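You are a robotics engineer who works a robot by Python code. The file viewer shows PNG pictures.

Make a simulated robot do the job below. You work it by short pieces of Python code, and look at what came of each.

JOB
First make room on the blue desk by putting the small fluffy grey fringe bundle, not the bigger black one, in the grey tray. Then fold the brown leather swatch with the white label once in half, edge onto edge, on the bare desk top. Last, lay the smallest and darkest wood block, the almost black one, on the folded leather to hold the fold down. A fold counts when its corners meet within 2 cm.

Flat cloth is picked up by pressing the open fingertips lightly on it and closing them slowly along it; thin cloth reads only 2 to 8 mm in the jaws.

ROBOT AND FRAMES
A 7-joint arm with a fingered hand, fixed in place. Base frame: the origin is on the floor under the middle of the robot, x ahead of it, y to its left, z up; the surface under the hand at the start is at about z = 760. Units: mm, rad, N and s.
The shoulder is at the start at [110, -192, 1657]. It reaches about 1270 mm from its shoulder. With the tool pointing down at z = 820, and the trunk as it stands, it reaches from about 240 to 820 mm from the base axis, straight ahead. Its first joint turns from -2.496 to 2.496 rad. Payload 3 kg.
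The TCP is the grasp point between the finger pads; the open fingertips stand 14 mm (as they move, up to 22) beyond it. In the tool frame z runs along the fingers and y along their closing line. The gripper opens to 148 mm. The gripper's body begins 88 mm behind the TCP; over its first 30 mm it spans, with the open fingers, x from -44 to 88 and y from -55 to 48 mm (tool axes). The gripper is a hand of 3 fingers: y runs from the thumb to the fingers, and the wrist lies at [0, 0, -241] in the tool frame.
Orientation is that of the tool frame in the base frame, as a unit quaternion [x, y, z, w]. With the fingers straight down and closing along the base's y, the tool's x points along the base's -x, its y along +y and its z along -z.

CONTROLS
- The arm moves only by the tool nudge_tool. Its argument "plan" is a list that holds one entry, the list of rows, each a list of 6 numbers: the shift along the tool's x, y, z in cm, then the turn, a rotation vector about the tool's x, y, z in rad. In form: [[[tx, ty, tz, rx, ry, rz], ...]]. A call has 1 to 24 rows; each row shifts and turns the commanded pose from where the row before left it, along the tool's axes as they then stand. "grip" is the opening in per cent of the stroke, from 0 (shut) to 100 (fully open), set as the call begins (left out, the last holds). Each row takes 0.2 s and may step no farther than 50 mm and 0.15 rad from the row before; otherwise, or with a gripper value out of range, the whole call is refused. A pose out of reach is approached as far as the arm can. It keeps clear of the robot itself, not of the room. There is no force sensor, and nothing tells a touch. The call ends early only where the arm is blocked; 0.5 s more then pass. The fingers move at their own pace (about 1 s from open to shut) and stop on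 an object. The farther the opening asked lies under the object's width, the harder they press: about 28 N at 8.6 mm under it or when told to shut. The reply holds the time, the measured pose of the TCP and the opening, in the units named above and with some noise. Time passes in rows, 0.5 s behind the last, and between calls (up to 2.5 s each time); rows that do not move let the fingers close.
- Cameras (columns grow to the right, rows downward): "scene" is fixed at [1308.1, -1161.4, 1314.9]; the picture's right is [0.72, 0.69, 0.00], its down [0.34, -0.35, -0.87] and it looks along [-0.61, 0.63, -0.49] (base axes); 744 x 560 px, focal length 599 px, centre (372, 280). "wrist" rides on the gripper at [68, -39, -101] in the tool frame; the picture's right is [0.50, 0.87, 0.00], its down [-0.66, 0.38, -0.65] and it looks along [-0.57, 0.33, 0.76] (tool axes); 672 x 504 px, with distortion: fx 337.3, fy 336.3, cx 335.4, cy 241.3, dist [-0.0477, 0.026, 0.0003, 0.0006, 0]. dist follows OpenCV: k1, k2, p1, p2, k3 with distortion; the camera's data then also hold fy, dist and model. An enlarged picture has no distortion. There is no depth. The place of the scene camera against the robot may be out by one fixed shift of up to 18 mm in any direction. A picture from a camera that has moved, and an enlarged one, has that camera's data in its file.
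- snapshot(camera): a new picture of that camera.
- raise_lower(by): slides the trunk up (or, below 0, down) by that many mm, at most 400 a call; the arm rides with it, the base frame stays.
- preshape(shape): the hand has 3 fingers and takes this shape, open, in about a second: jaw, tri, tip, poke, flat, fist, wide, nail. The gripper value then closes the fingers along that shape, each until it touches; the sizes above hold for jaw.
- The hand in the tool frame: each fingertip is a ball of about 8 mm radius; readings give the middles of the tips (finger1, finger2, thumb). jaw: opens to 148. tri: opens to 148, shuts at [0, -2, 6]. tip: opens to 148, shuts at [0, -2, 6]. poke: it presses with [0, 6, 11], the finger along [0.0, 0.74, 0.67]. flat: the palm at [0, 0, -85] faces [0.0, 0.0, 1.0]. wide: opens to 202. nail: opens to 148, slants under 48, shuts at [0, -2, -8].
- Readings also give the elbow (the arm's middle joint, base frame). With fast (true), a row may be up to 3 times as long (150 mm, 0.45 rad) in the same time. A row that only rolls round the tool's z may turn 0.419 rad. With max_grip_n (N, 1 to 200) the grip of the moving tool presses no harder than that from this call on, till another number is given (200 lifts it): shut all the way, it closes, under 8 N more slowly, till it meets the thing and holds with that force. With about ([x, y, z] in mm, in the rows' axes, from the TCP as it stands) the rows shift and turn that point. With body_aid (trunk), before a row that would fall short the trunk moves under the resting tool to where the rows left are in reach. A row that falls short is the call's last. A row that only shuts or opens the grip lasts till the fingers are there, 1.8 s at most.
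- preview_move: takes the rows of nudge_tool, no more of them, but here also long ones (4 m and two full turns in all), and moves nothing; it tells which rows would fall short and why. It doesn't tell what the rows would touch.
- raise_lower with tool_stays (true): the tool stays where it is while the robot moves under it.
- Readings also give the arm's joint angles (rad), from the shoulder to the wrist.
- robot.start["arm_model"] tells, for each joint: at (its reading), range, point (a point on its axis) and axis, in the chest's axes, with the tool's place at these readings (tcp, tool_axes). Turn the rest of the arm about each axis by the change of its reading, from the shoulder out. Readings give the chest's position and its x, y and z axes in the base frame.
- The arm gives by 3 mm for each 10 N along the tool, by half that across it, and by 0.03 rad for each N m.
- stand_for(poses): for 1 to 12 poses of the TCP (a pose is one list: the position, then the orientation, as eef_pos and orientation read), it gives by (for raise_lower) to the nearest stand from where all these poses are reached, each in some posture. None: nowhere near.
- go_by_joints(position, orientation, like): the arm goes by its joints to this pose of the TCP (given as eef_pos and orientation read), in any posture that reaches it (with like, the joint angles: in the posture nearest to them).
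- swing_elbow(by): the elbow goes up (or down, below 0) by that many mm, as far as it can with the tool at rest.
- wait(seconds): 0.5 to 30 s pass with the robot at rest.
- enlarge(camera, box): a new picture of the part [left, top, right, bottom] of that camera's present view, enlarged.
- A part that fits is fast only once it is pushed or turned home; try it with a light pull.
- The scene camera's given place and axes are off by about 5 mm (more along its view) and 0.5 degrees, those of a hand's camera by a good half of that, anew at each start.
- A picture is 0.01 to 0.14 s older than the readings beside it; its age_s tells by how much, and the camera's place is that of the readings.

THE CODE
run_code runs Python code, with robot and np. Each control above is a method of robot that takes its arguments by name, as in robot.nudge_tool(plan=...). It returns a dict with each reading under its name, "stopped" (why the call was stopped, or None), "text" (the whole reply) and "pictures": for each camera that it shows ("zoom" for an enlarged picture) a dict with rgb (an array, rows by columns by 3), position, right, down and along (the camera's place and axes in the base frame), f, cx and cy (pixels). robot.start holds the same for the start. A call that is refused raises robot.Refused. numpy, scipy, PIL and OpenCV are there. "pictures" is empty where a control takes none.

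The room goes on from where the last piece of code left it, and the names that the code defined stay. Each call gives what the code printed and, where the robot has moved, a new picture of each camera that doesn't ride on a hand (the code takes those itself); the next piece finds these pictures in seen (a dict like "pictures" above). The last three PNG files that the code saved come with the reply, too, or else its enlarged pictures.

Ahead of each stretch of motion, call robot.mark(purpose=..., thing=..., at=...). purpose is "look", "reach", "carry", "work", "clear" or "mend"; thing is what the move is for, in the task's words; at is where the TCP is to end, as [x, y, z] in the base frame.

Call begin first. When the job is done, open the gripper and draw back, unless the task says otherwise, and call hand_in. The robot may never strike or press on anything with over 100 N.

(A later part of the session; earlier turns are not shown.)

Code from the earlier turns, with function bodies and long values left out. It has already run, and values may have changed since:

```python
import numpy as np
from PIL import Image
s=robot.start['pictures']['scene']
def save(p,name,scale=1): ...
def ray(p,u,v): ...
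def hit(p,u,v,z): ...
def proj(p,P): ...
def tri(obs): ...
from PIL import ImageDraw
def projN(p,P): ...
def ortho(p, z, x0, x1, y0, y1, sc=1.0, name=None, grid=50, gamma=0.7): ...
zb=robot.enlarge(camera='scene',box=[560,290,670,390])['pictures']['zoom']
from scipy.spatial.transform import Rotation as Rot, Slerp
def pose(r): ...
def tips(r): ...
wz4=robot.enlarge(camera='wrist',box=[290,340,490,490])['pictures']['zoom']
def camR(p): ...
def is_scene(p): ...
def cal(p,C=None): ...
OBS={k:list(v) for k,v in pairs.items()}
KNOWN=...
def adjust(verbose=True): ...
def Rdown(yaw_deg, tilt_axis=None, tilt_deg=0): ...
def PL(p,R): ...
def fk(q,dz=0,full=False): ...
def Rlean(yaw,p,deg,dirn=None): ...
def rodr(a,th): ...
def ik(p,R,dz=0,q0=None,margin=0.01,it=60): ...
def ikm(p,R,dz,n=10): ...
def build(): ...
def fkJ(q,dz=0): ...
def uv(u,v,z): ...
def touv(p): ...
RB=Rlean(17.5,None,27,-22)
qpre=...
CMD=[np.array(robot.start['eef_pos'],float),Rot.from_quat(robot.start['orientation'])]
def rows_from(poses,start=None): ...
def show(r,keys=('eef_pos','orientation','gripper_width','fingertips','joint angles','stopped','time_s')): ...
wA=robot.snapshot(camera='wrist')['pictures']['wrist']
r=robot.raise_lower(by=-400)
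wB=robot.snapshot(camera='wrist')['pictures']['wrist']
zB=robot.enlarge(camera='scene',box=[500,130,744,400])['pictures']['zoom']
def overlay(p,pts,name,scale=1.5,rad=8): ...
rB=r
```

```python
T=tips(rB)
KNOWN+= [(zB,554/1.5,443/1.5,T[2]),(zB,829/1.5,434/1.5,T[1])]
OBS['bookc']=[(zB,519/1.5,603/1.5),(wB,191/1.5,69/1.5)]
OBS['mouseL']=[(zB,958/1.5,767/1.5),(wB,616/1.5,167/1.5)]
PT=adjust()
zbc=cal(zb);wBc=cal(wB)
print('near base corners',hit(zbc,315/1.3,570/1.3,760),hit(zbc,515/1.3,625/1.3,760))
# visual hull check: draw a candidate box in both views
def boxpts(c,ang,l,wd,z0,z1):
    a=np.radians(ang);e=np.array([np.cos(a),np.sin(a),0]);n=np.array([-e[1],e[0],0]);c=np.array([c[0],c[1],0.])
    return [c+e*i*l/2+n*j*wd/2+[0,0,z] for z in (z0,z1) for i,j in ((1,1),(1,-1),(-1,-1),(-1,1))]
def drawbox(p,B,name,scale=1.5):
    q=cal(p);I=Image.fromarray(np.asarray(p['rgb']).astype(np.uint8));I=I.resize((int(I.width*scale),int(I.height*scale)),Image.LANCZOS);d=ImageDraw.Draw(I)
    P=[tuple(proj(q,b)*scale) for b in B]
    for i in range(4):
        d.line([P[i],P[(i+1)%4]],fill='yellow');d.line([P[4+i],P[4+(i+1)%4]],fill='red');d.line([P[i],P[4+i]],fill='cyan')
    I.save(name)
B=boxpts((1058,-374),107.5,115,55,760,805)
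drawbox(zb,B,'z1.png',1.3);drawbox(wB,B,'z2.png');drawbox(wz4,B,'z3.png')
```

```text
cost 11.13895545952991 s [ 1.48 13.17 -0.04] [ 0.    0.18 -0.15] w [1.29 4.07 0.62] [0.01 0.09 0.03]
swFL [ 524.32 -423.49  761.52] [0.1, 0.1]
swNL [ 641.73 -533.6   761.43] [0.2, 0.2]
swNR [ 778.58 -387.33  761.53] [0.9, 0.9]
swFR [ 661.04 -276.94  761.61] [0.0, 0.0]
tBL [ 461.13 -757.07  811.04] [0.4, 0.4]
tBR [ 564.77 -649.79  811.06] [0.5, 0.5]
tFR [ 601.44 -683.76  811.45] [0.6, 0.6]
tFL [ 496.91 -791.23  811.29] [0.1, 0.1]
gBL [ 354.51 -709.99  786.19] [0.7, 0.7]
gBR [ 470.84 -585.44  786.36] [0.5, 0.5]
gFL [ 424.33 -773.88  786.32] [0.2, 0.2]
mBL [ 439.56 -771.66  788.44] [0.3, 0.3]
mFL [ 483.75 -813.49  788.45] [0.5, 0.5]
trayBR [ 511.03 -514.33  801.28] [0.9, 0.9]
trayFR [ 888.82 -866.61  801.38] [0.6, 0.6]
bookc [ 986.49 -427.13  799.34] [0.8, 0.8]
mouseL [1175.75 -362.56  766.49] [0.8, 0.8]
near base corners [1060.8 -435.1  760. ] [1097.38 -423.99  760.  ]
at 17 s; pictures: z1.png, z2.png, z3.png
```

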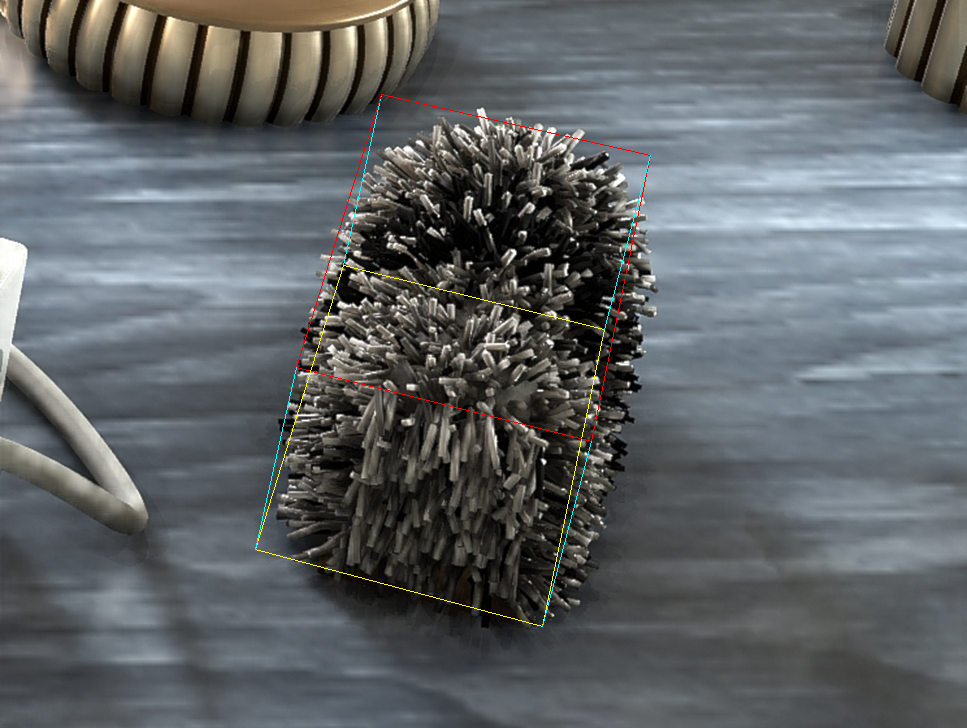

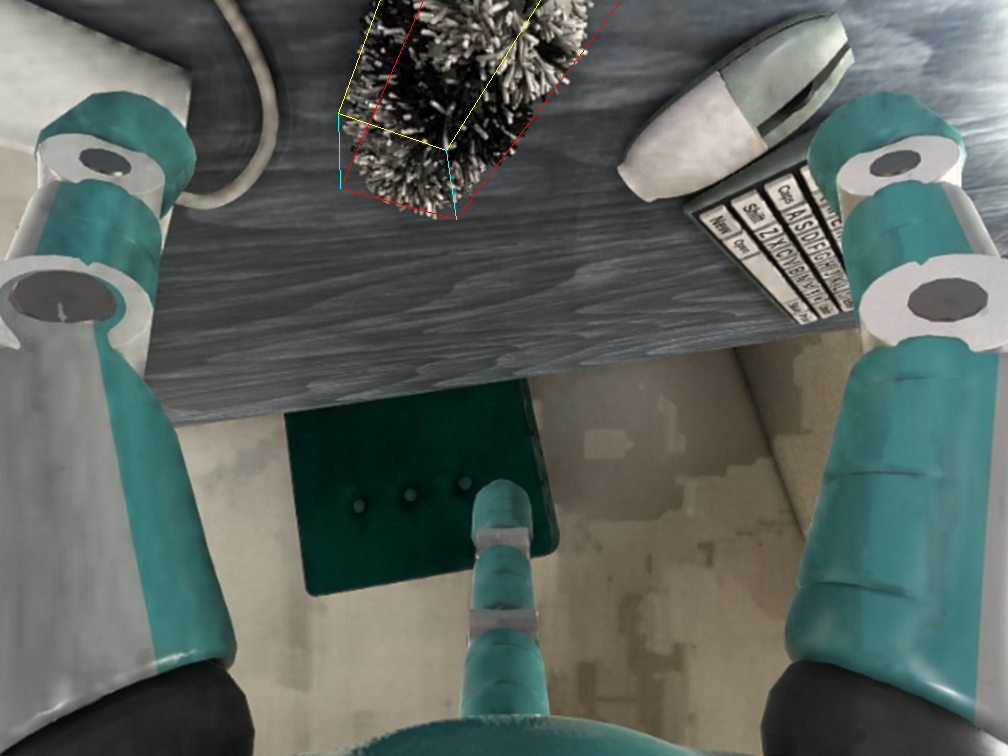

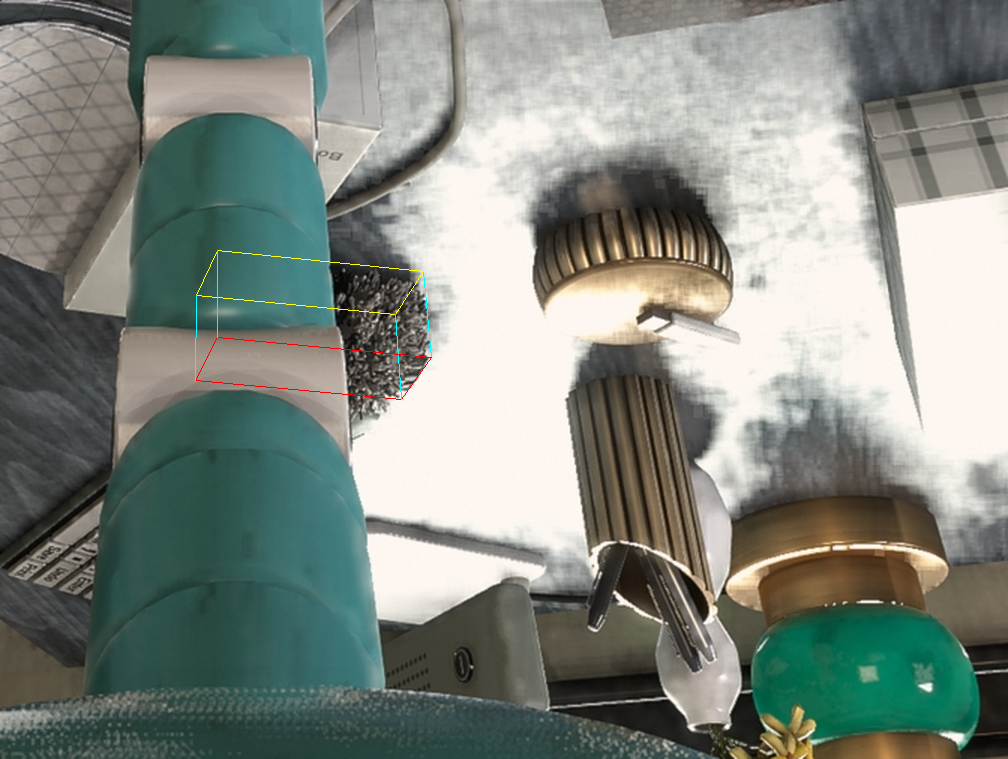

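```python
def tipsR(R_,z=6): return np.array([[0.866*R_,0.5*R_,z],[-0.866*R_,0.5*R_,z],[0,-R_,z]])
def smooth(n):
    t=np.arange(1,n+1)/n; return 0.5-0.5*np.cos(np.pi*t)
from scipy.interpolate import PchipInterpolator
def path(wps,step=42,astep=0.12,n=None,ease=True,start=None):
    # smooth curve through waypoints from the commanded pose; returns list of poses
    P=[(start or CMD)[0]]+[np.array(p,float) for p,_ in wps];Rs=[(start or CMD)[1]]+[R for _,R in wps]
    d=[max(np.linalg.norm(P[i+1]-P[i])/step,(Rs[i].inv()*Rs[i+1]).magnitude()/astep,1e-3) for i in range(len(wps))]
    s_=np.r_[0,np.cumsum(d)];f=PchipInterpolator(s_,np.array(P));sl=Slerp(s_,Rot.concatenate(Rs))
    ss=np.linspace(0,s_[-1],400);pp=f(ss);rr=sl(ss)
    cost=np.r_[0,np.cumsum(np.maximum(np.linalg.norm(np.diff(pp,axis=0),axis=1)/step,(rr[:-1].inv()*rr[1:]).magnitude()/astep)+1e-9)]
    n=n or int(np.ceil(cost[-1]))+(2 if ease else 0)
    wgt=np.ones(n)
    if ease and n>=4: wgt[0]=0.45;wgt[1]=0.85;wgt[-1]=0.3;wgt[-2]=0.7
    c=np.cumsum(wgt)/wgt.sum()*cost[-1];st=np.clip(np.interp(c,cost,ss),0,s_[-1]);st[-1]=s_[-1]
    return [(f(t),sl(t)) for t in st]
def preview(poses,start=None):
    return robot.preview_move(plan=[rows_from(poses,start)])['text']
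LAST=rB
def go(poses,**kw):
    global LAST
    rows=rows_from(poses)
    r=robot.nudge_tool(plan=[rows],**kw);LAST=r
    CMD[0],CMD[1]=np.array(poses[-1][0],float),poses[-1][1]
    p,R=pose(r)
    print('t',r['time_s'],'rows',len(rows),'pos',p,'err',p-CMD[0],'rot err',np.degrees((R*CMD[1].inv()).as_rotvec()),'w',r['gripper_width'],'stopped',r['stopped'])
    print('  tips',r['fingertips'],'q',r['joint angles'],'chest z',r['chest position'][2])
    extra=[l for l in r['text'].split('\n') if ':' not in l or l.split(':')[0] not in r]
    if extra: print('  ',extra)
    return r
CMD[0]=np.array([1045,-366,906.]);CMD[1]=RB
RG=Rlean(17.5,None,26,-18)
cdir=np.array([np.cos(np.radians(17.5)),np.sin(np.radians(17.5)),0])
C=np.array([1061,-374,0.])
def tcp_for(R,Rr,zthumb):
    t=R.apply(tipsR(Rr));mid=(t[2]+(t[0]+t[1])/2)/2
    p=C-mid;p[2]=zthumb-t[2][2];return p
pG=tcp_for(RG,46,771);print(pG)
print('closed',pG+RG.apply(tipsR(46)));print('open',pG+[0,0,12]+RG.apply(tipsR(70)))
for Rr in (70,46): print([(round((t-C)@cdir),round((t-C)@np.cross([0,0,1],cdir))) for t in pG+RG.apply(tipsR(Rr))])
ps=path([(pG+[-2,0,55],RG),(pG+[0,0,14],RG)],step=25)
print(len(ps),preview(ps+[(pG,RG)]))
```

```text
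[1068.57 -369.44  792.81]
closed [[1081.45 -325.48  785.48]
 [1100.95 -400.02  805.77]
 [1030.8  -385.25  771.  ]]
open [[1086.86 -302.12  796.48]
 [1116.54 -415.55  827.34]
 [1009.79 -393.08  774.43]]
[(46, 61), (40, -56), (-55, -3)]
[(34, 40), (30, -37), (-32, -2)]
7 every row is in reach
fingertips at the last pose, as now bent (base frame): [[1090.0, -291.0, 783.0], [1124.0, -423.0, 819.0], [999.0, -397.0, 757.0]]
at 17 s; pictures: scene
```

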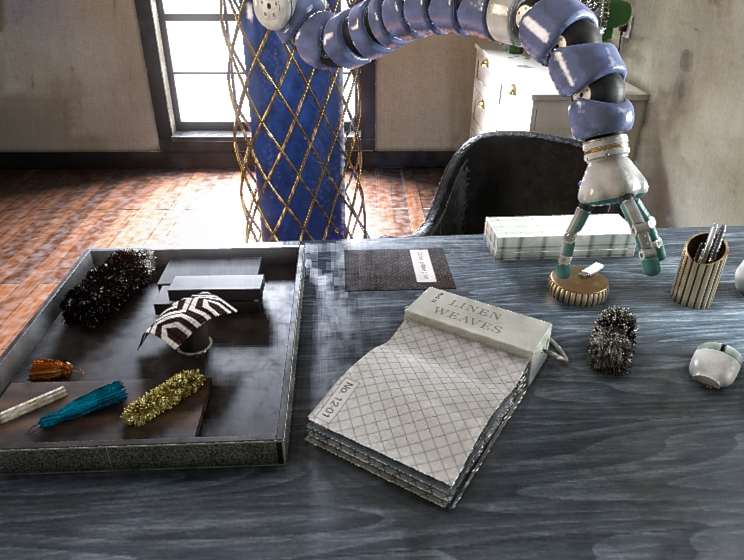

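```python
for u,v in [(225,0),(255,60),(272,120),(255,175),(210,203)]: print(hit(wBc,u/1.5,v/1.5,763))
w4=cal(wz4)
for u,v in [(455,5),(460,100),(430,160),(380,190),(335,212)]: print(hit(w4,u/1.5,v/1.5,763))
```

```text
[ 992.35 -421.18  763.  ]
[1009.89 -435.33  763.  ]
[1028.12 -456.91  763.  ]
[1037.59 -491.84  763.  ]
[1029.54 -523.95  763.  ]
[ 790.58 -465.05  763.  ]
[ 854.64 -416.98  763.  ]
[ 908.2  -397.08  763.  ]
[ 945.72 -401.75  763.  ]
[ 976.54 -409.03  763.  ]
at 17 s; pictures: none, as the robot has not moved
```

```python
r=go(ps,grip=84)
print(tips(r))
wC=robot.snapshot(camera='wrist')['pictures']['wrist'];save(wC,'w.png',1.5)
zC=robot.enlarge(camera='scene',box=[540,260,700,400])['pictures']['zoom'];overlay(zC,tips(r),'z1.png')
```

```text
t 18.7 rows 7 pos [1068.  -368.8  806.7] err [-0.57  0.64 -0.11] rot err [ 0.15 -0.01 -0.26] w 120.3 stopped None
  tips [[59.4, 33.8, 6.8], [-60.3, 34.7, 5.9], [-0.1, -69.5, 5.8]] q [0.133, 0.515, 0.017, 0.044, -0.068, -0.422, -0.463] chest z 1178.2
[[1086.18 -303.18  797.71]
 [1115.38 -414.97  829.02]
 [1009.5  -392.    776.64]]
at 19 s; pictures: scene, w.png, z1.png
```

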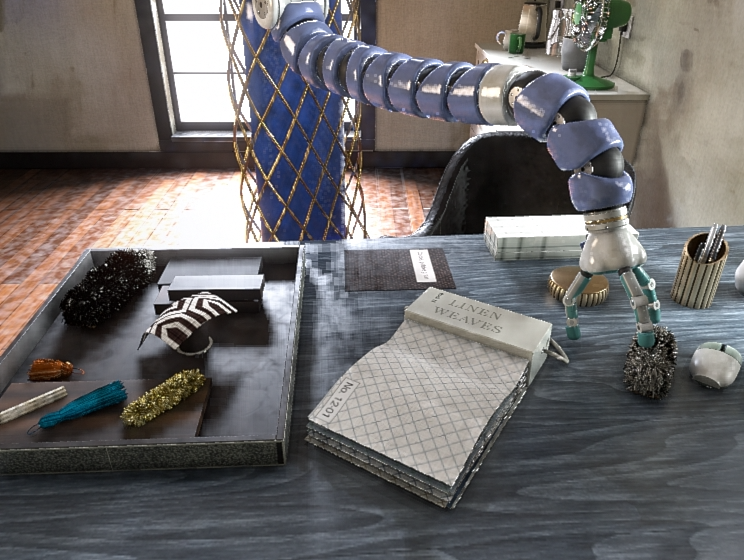

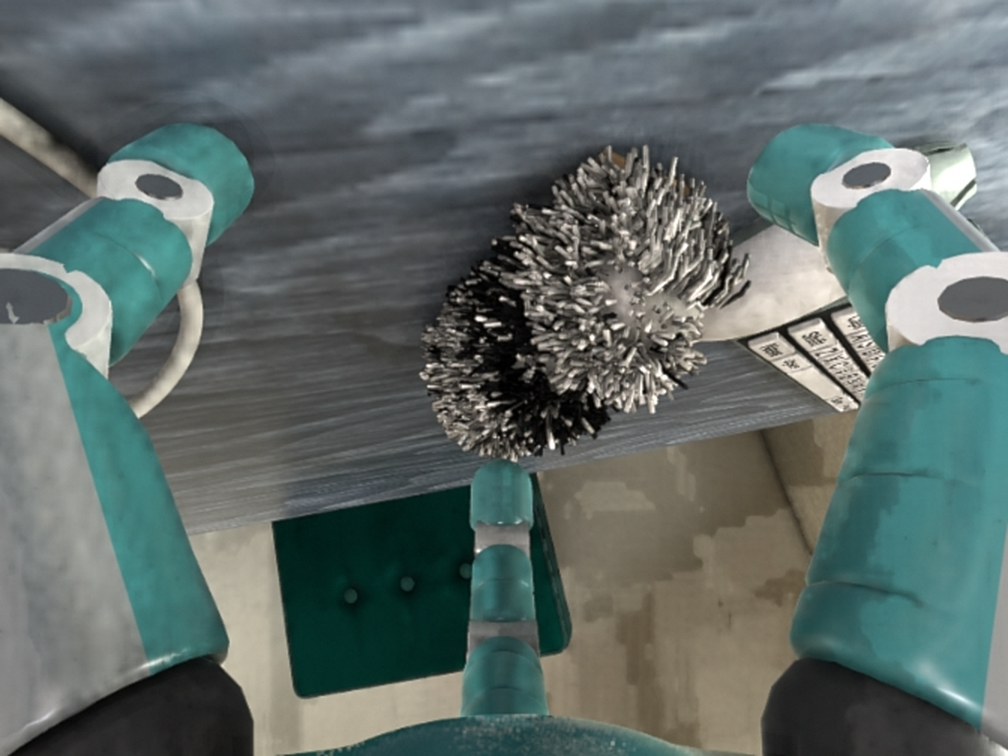

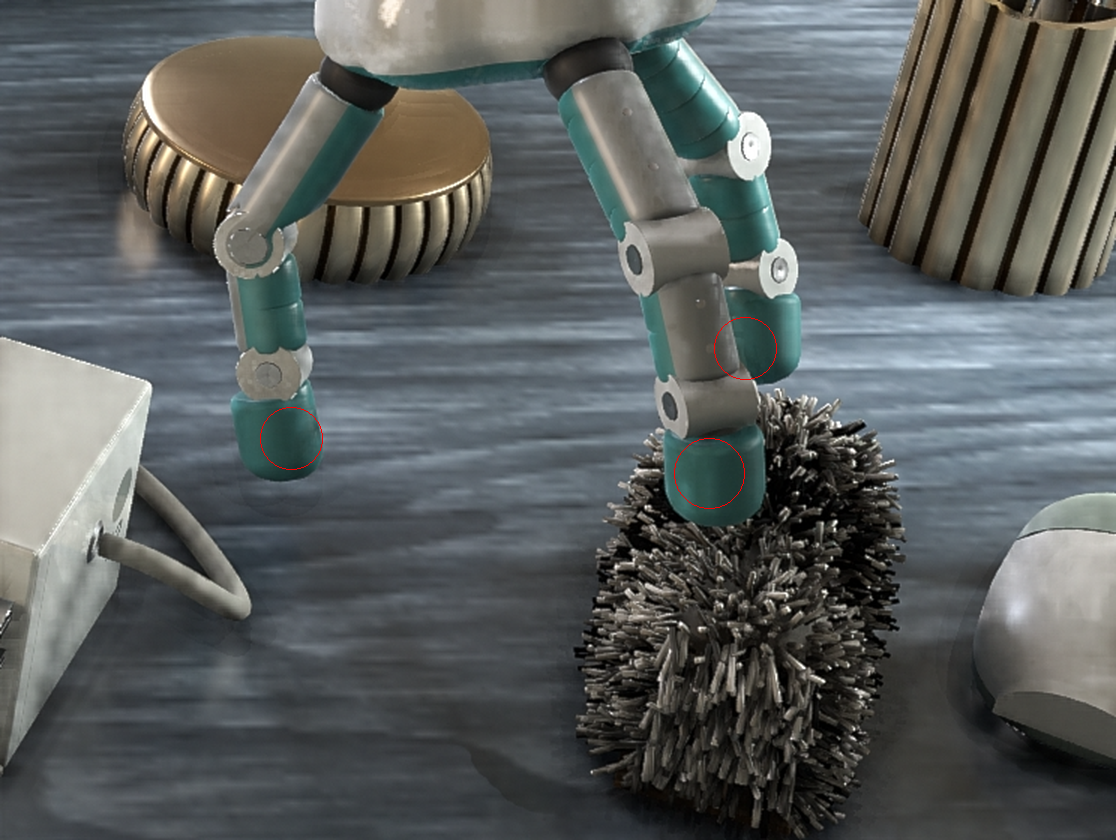

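```python
rC=r
zD=robot.enlarge(camera='scene',box=[600,300,744,420])['pictures']['zoom']
zDc=cal(zD);wCc=cal(wC)
print(hit(cal(zC),640/1.5,790/1.5,760),hit(cal(zC),790/1.5,835/1.5,760))
print('far card corner',hit(wCc,612/1.5,152/1.5,760),hit(wCc,705/1.5,190/1.5,760))
B=boxpts((1113,-400),107.5,115,55,760,805)
drawbox(zD,B,'z1.png',1.5);drawbox(wC,B,'z2.png')
a=np.asarray(s['rgb']).astype(float);b=np.asarray(seen['scene']['rgb']).astype(float)
Image.fromarray(np.clip(abs(a-b)*3,0,255).astype(np.uint8)).resize((1116,840)).save('z3.png')
```

```text
[1126.91 -443.87  760.  ] [1158.08 -435.43  760.  ]
far card corner [1088.89 -332.05  760.  ] [1128.87 -318.37  760.  ]
at 19 s; pictures: z1.png, z2.png, z3.png
```

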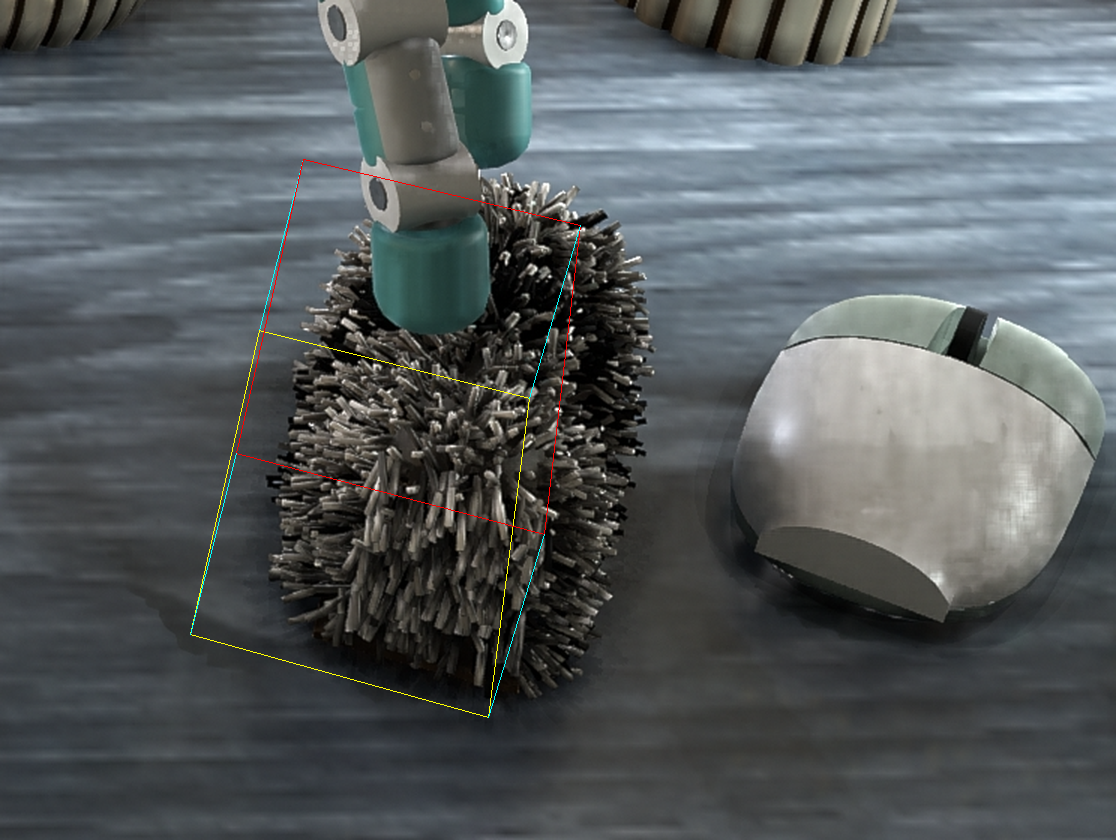

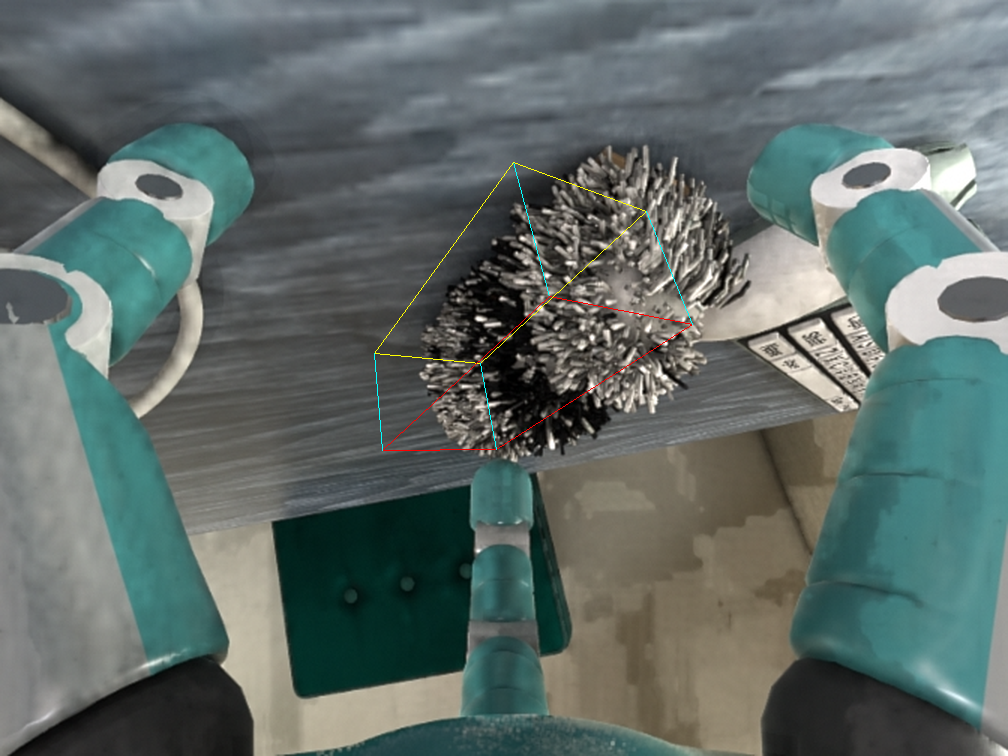

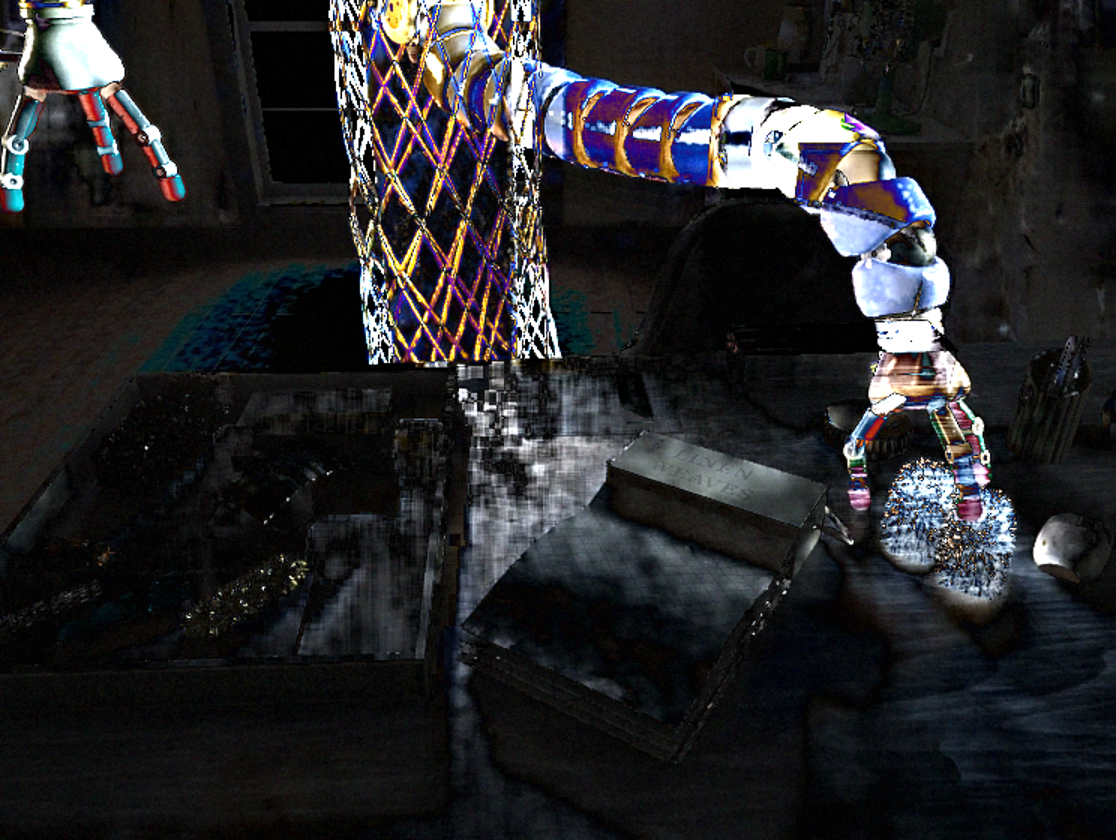

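```python
def Rpinch(theta,phi,alpha):
    th,ph,al=np.radians([theta,phi,alpha])
    z=np.array([np.sin(th)*np.cos(ph),np.sin(th)*np.sin(ph),-np.cos(th)])
    be=np.arctan(np.tan(th)*np.cos(al-ph));e=np.array([np.cos(be)*np.cos(al),np.cos(be)*np.sin(al),np.sin(be)])
    et=np.array([0.5,0.866025,0]);zt=np.array([0,0,1.])
    M=np.stack([e,np.cross(z,e),z],1)@np.stack([et,np.cross(zt,et),zt],1).T
    return Rot.from_matrix(M),np.degrees(be)
C2=np.array([1124,-382,782.])
qn=np.array(rC['joint angles'])
print('model now',fkJ(qn,-400)[0],rC['eef_pos'])
for phi in (-30,-38,-45,-52):
    for th in (40,43,46,49,52,56):
        R,be=Rpinch(th,phi,27)
        t=R.apply(tipsR(38));p=C2-(t[0]+t[2])/2
        es=[ik(p,R,dz,qn,it=150)[1:] for dz in (-400,-470)]
        if es[1][0]+300*es[1][1]<6:
            print(phi,th,'beta',round(be),p,[round(e+300*er,1) for e,er in es],(p+t)[:,2],'cam',p+R.apply([68,-39,-101]))
# mouse outline
for n,(u,v) in dict(rearL=(756,551),rearR=(947,621),reartop=(850,535),left=(733,470),leftfront=(785,345)).items():
    print(n,hit(zDc,u/1.5,v/1.5,766.5),hit(zDc,u/1.5,v/1.5,778))
for n,(u,v) in dict(left1=(650,125),left2=(715,70),left3=(780,25),front=(836,14),top=(745,110)).items():
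    print(n,hit(wBc,u/1.5,v/1.5,766.5),hit(wBc,u/1.5,v/1.5,785))
B=boxpts((1124,-382),107.5,115,55,760,805)
drawbox(zD,B,'z1.png',1.2);drawbox(wC,B,'z2.png',1.2)
```

```text
model now [1068.75 -370.59  800.4 ] [1068.0, -368.8, 806.7]
-30 43 beta 27 [1123.15 -396.07  796.08] [np.float64(7.9), np.float64(0.1)] [796.9  811.07 767.1 ] cam [1052.57 -295.03  830.07]
-30 46 beta 29 [1122.12 -395.9   796.15] [np.float64(0.0), np.float64(0.0)] [798.17 811.95 765.83] cam [1051.7  -293.23  825.23]
-30 49 beta 32 [1121.07 -395.74  796.13] [np.float64(0.1), np.float64(0.0)] [799.47 812.57 764.53] cam [1051.14 -291.51  820.46]
-30 52 beta 35 [1119.98 -395.6   795.99] [np.float64(0.2), np.float64(0.0)] [800.82 812.9  763.18] cam [1050.91 -289.85  815.81]
-30 56 beta 39 [1118.5  -395.45  795.63] [np.float64(0.0), np.float64(0.2)] [802.67 812.83 761.33] cam [1051.07 -287.76  809.85]
-38 46 beta 24 [1122.71 -394.43  797.52] [np.float64(15.8), np.float64(2.5)] [795.19 816.04 768.81] cam [1056.92 -287.35  820.95]
-38 49 beta 26 [1121.66 -394.14  797.62] [np.float64(1.2), np.float64(0.0)] [796.39 817.06 767.61] cam [1056.7  -285.53  815.76]
-38 52 beta 28 [1120.56 -393.87  797.63] [np.float64(0.1), np.float64(0.3)] [797.66 817.81 766.34] cam [1056.84 -283.8   810.68]
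-38 56 beta 32 [1119.02 -393.55  797.45] [np.float64(0.1), np.float64(0.0)] [799.47 818.29 764.53] cam [1057.59 -281.62  804.14]
-45 52 beta 22 [1121.7  -392.24  798.94] [np.float64(19.0), np.float64(4.0)] [794.1  821.72 769.9 ] cam [1061.3  -279.82  806.57]
-45 56 beta 25 [1120.23 -391.73  798.97] [np.float64(7.1), np.float64(0.2)] [795.71 822.86 768.29] cam [1062.25 -277.78  799.36]
rearL [1177.26 -366.57  766.5 ] [1180.18 -383.67  778.  ]
rearR [1212.23 -362.93  766.5 ] [1214.41 -380.11  778.  ]
reartop [1189.16 -347.84  766.5 ] [1191.83 -365.35  778.  ]
left [1164.32 -342.21  766.5 ] [1167.52 -359.83  778.  ]
leftfront [1156.54 -288.62  766.5 ] [1159.91 -307.39  778.  ]
left1 [1162.55 -336.06  766.5 ] [1142.96 -332.59  785.  ]
left2 [1156.37 -299.99  766.5 ] [1137.36 -299.89  785.  ]
left3 [1156.23 -271.2   766.5 ] [1137.23 -273.79  785.  ]
front [1170.   -251.29  766.5 ] [1149.72 -255.75  785.  ]
top [1192.11 -296.21  766.5 ] [1169.75 -296.47  785.  ]
at 19 s; pictures: z1.png, z2.png
```

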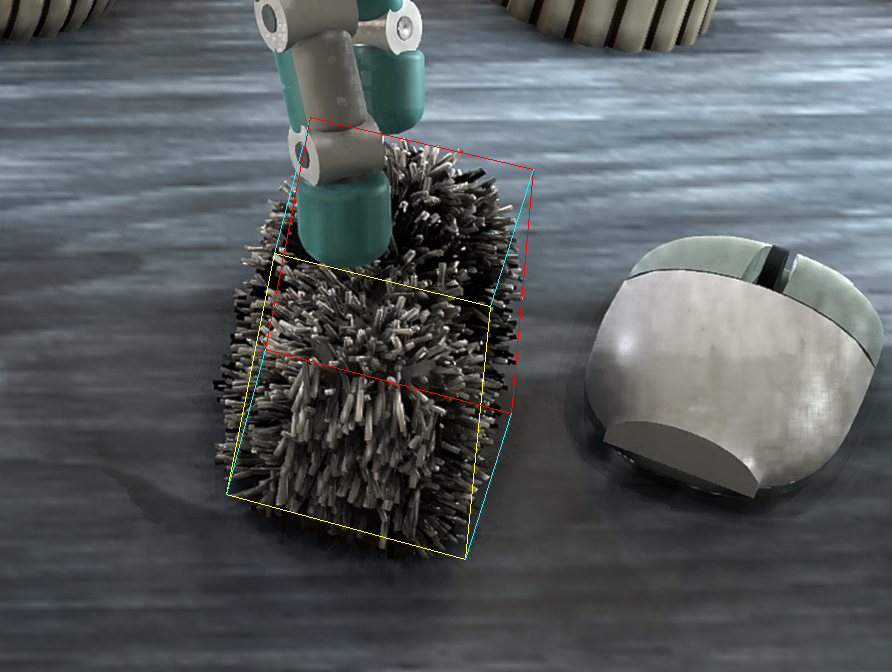

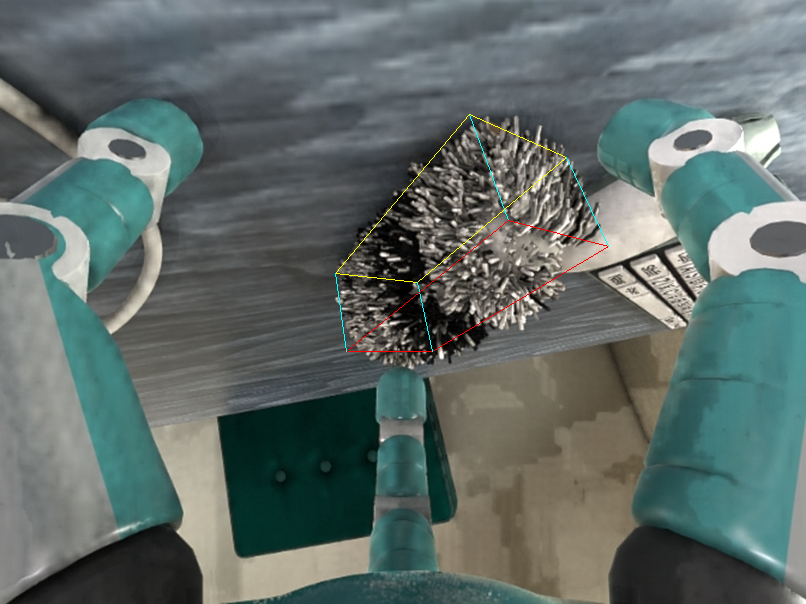

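```python
RG2,be=Rpinch(49,-35,32);print(be)
ax=np.cross([0,0,1],cdir)
C2=np.array([1124,-382,0.])
t=RG2.apply(tipsR(41));pG2=C2-(t[0]+t[2])/2-ax*3;pG2[2]=769.5-t[2][2];print(pG2)
def rel(P): return [(round((t-C2)@cdir),round((t-C2)@ax),round(t[2])) for t in P]
print('closed',rel(pG2+t),pG2+t)
pO=pG2+[0,0,11]
print('open',rel(pO+RG2.apply(tipsR(56))),pO+RG2.apply(tipsR(56)))
Rmid=Slerp([0,1],Rot.concatenate([RG,RG2]))
ps=path([(CMD[0]+[4,0,30],Rmid(0.12)),(np.array([1097,-385,866.]),Rmid(0.6)),(pO+[-3,0,42],RG2)],step=16,astep=0.06)
for p,R in ps: print(p,rel(p+R.apply(tipsR(56))))
print(len(ps),preview(ps+[(pO,RG2),(pG2,RG2)]))
q=qn
for p,R in ps+[(pO,RG2),(pG2,RG2)]:
    q,e,er=ik(p,R,-400,q,it=100);print(q,round(e+300*er,1))
```

```text
24.203190161914268
[1124.06 -397.86  800.98]
closed [(31, 5, 799), (-6, -50, 823), (-31, -11, 770)] [[1152.37 -367.7   798.61]
 [1133.49 -431.66  823.03]
 [1097.44 -402.02  769.5 ]]
open [(44, 14, 810), (-7, -62, 844), (-42, -8, 770)] [[1161.37 -355.71  810.19]
 [1135.58 -443.07  843.53]
 [1086.34 -402.59  770.42]]
[1069.06 -369.44  813.44] [(-18, 75, 806), (-23, -19, 831), (-99, 25, 788)]
[1070.44 -369.44  825.91] [(-15, 74, 818), (-23, -19, 844), (-97, 25, 799)]
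[1073.26 -369.51  838.99] [(-11, 72, 831), (-22, -21, 859), (-94, 25, 811)]
[1076.94 -371.11  847.53] [(-6, 68, 840), (-22, -24, 869), (-90, 24, 818)]
[1081.69 -374.25  855.13] [(-1, 62, 848), (-21, -28, 878), (-85, 21, 824)]
[1087.07 -378.2   861.17] [(5, 55, 855), (-20, -34, 886), (-80, 16, 829)]
[1092.67 -382.22  864.98] [(11, 47, 859), (-18, -39, 891), (-75, 12, 831)]
[1098.08 -385.62  865.98] [(17, 41, 861), (-17, -44, 893), (-69, 8, 830)]
[1103.51 -388.69  865.28] [(23, 34, 861), (-16, -48, 894), (-64, 4, 828)]
[1109.16 -391.75  863.29] [(29, 28, 860), (-14, -53, 893), (-58, 1, 825)]
[1115.02 -394.81  859.64] [(35, 21, 857), (-12, -57, 890), (-51, -3, 819)]
[1119.23 -396.95  855.91] [(39, 17, 854), (-11, -60, 887), (-47, -6, 815)]
[1121.06 -397.86  853.98] [(41, 15, 852), (-10, -61, 886), (-45, -7, 812)]
13 every row is in reach
fingertips at the last pose, as now bent (base frame): [[1169.0, -345.0, 798.0], [1137.0, -453.0, 839.0], [1076.0, -403.0, 749.0]]
[ 0.12  0.51  0.02  0.06 -0.07 -0.44 -0.46] 0.0
[ 0.1   0.5   0.03  0.08 -0.08 -0.45 -0.45] 0.0
[ 0.07  0.49  0.05  0.1  -0.09 -0.46 -0.42] 0.0
[ 0.05  0.48  0.06  0.12 -0.11 -0.46 -0.38] 0.0
[ 0.04  0.48  0.06  0.13 -0.13 -0.46 -0.33] 0.0
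[ 0.02  0.48  0.07  0.13 -0.16 -0.45 -0.29] 0.0
[ 0.02  0.47  0.07  0.13 -0.19 -0.44 -0.24] 0.0
[ 0.01  0.47  0.07  0.13 -0.22 -0.42 -0.18] 0.0
[-0.    0.47  0.07  0.12 -0.26 -0.41 -0.12] 0.0
[-0.01  0.47  0.07  0.12 -0.31 -0.39 -0.06] 0.0
[-0.01  0.47  0.07  0.1  -0.36 -0.37  0.02] 0.0
[-0.01  0.47  0.06  0.09 -0.4  -0.35  0.09] 0.0
[-0.01  0.48  0.06  0.09 -0.43 -0.34  0.12] 0.0
[ 0.03  0.48  0.03  0.04 -0.49 -0.3   0.21] 0.0
[ 0.04  0.49  0.02  0.03 -0.51 -0.29  0.24] 0.1
at 19 s; pictures: scene
```

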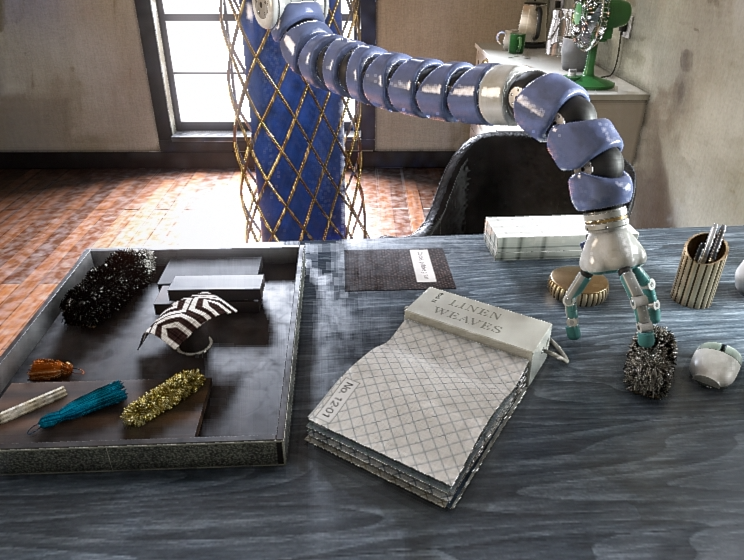

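```python
robot.mark(purpose='mend',thing='small fluffy grey fringe bundle (it slid outward)',at=[float(x) for x in pG2])
r=go(ps,grip=67)
print(rel(tips(r)))
wE=robot.snapshot(camera='wrist')['pictures']['wrist'];drawbox(wE,B,'w.png')
zE=robot.enlarge(camera='scene',box=[580,270,744,410])['pictures']['zoom'];overlay(zE,tips(r),'z1.png')
```

```text
t 22.4 rows 13 pos [1120.8 -399.3  852.8] err [-0.26 -1.44 -1.18] rot err [0.23 0.34 0.25] w 96.9 stopped None
  tips [[48.5, 28.2, 5.4], [-48.8, 28.3, 6.1], [0.3, -57.8, 6.1]] q [-0.068, 0.482, 0.103, 0.07, -0.403, -0.326, 0.103] chest z 1178.2
[(40, 14, 851), (-10, -63, 884), (-47, -8, 810)]
at 22 s; pictures: scene, w.png, z1.png
```

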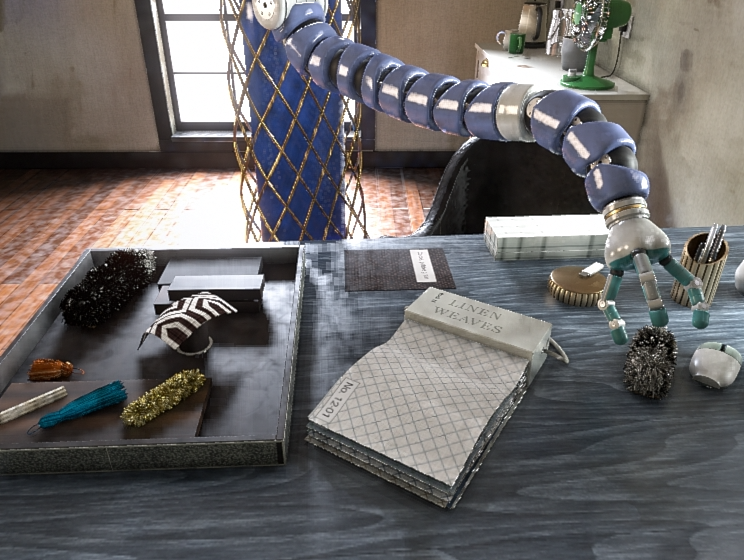

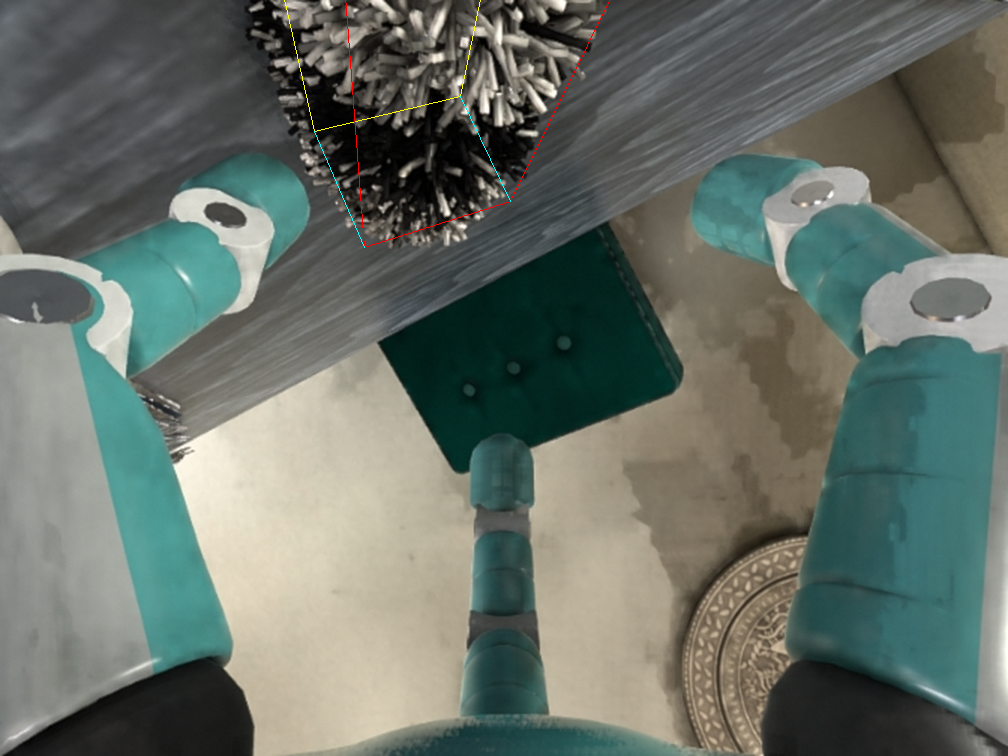

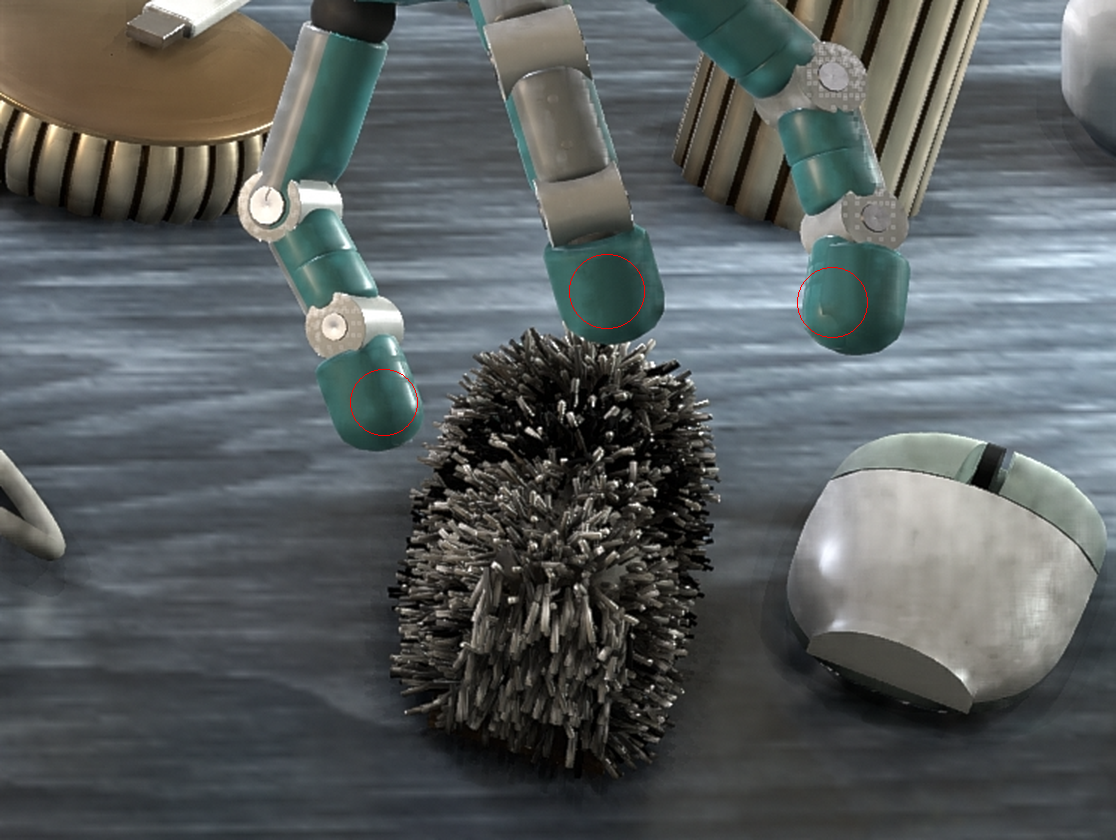

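```python
pO=pG2+[0.5,0.5,14]
r=go(path([(pO,RG2)],step=10))
print(rel(tips(r)))
wE=robot.snapshot(camera='wrist')['pictures']['wrist'];drawbox(wE,B,'w.png')
zE=robot.enlarge(camera='scene',box=[580,280,744,420])['pictures']['zoom'];overlay(zE,tips(r),'z1.png')
```

```text
t 24.7 rows 6 pos [1124.6 -397.9  814. ] err [ 0.04 -0.54 -0.98] rot err [0.17 0.04 0.11] w 96.9 stopped None
  tips [[48.5, 28.2, 5.4], [-48.8, 28.3, 6.1], [0.3, -57.8, 6.1]] q [-0.019, 0.501, 0.066, 0.01, -0.499, -0.274, 0.23] chest z 1178.2
[(44, 14, 813), (-7, -62, 846), (-43, -8, 771)]
at 25 s; pictures: scene, w.png, z1.png
```

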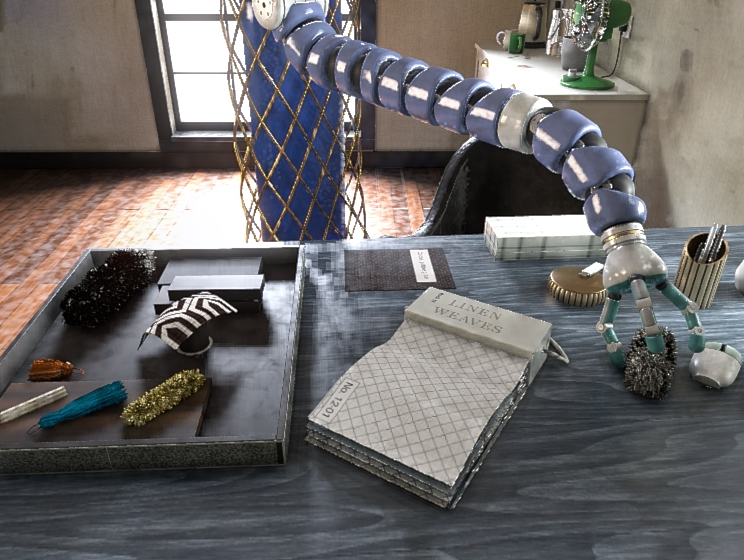

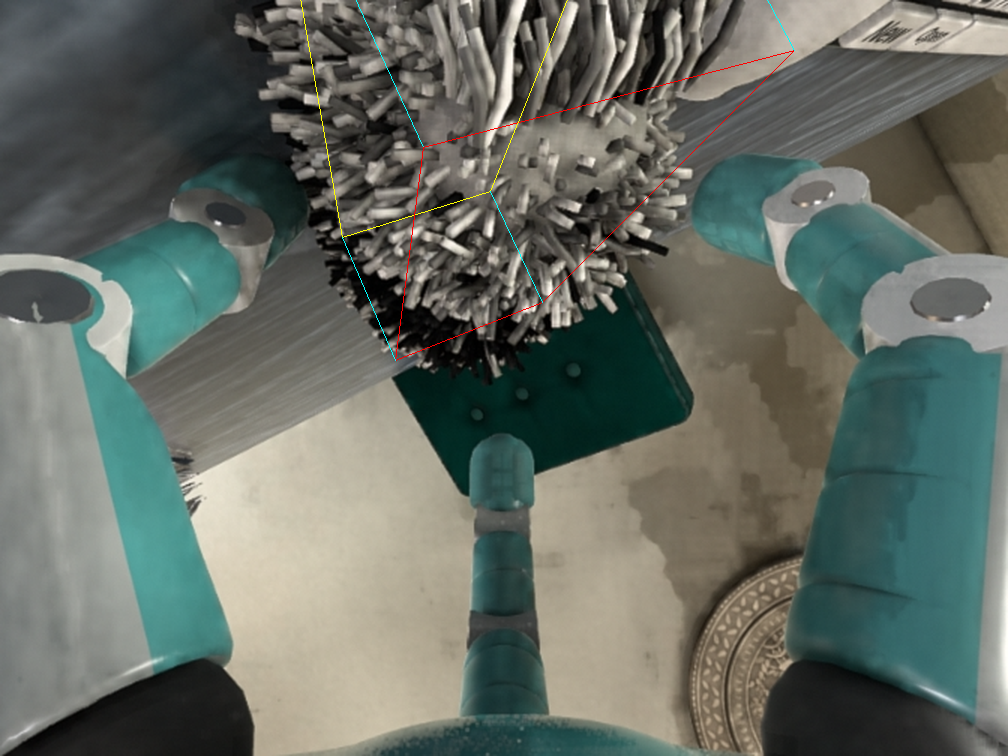

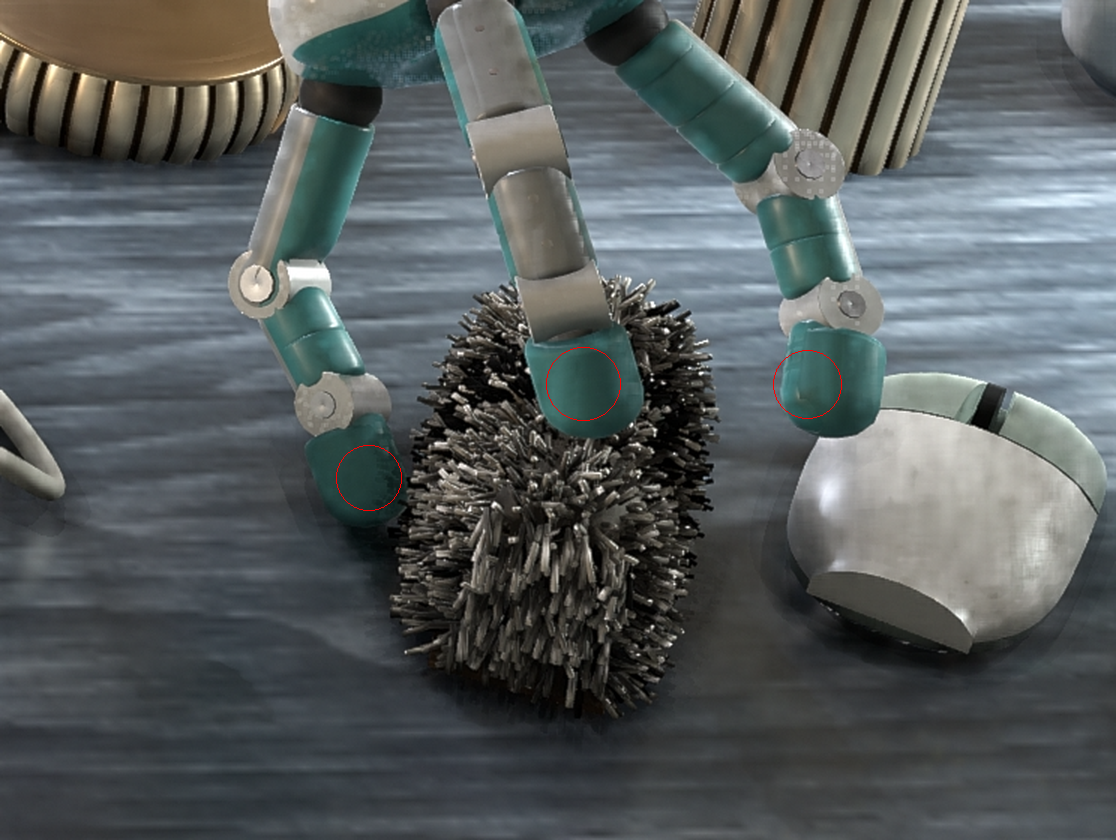

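```python
r=go([(pO+[0,0,-d],RG2) for d in (2,5,8.5)],grip=50,max_grip_n=10)
print(rel(tips(r)))
zE=robot.enlarge(camera='scene',box=[580,280,744,420])['pictures']['zoom'];overlay(zE,tips(r),'z1.png')
```

```text
t 26.0 rows 3 pos [1123.5 -399.   805.4] err [-1.06 -1.64 -1.08] rot err [0.16 0.08 0.19] w 68.3 stopped None
  tips [[34.7, 19.9, 5.3], [-35.4, 19.5, 5.0], [-0.3, -43.0, 5.9]] q [-0.021, 0.494, 0.07, 0.014, -0.497, -0.272, 0.23] chest z 1178.2
[(29, 4, 803), (-8, -50, 827), (-34, -12, 773)]
at 26 s; pictures: scene, z1.png
```

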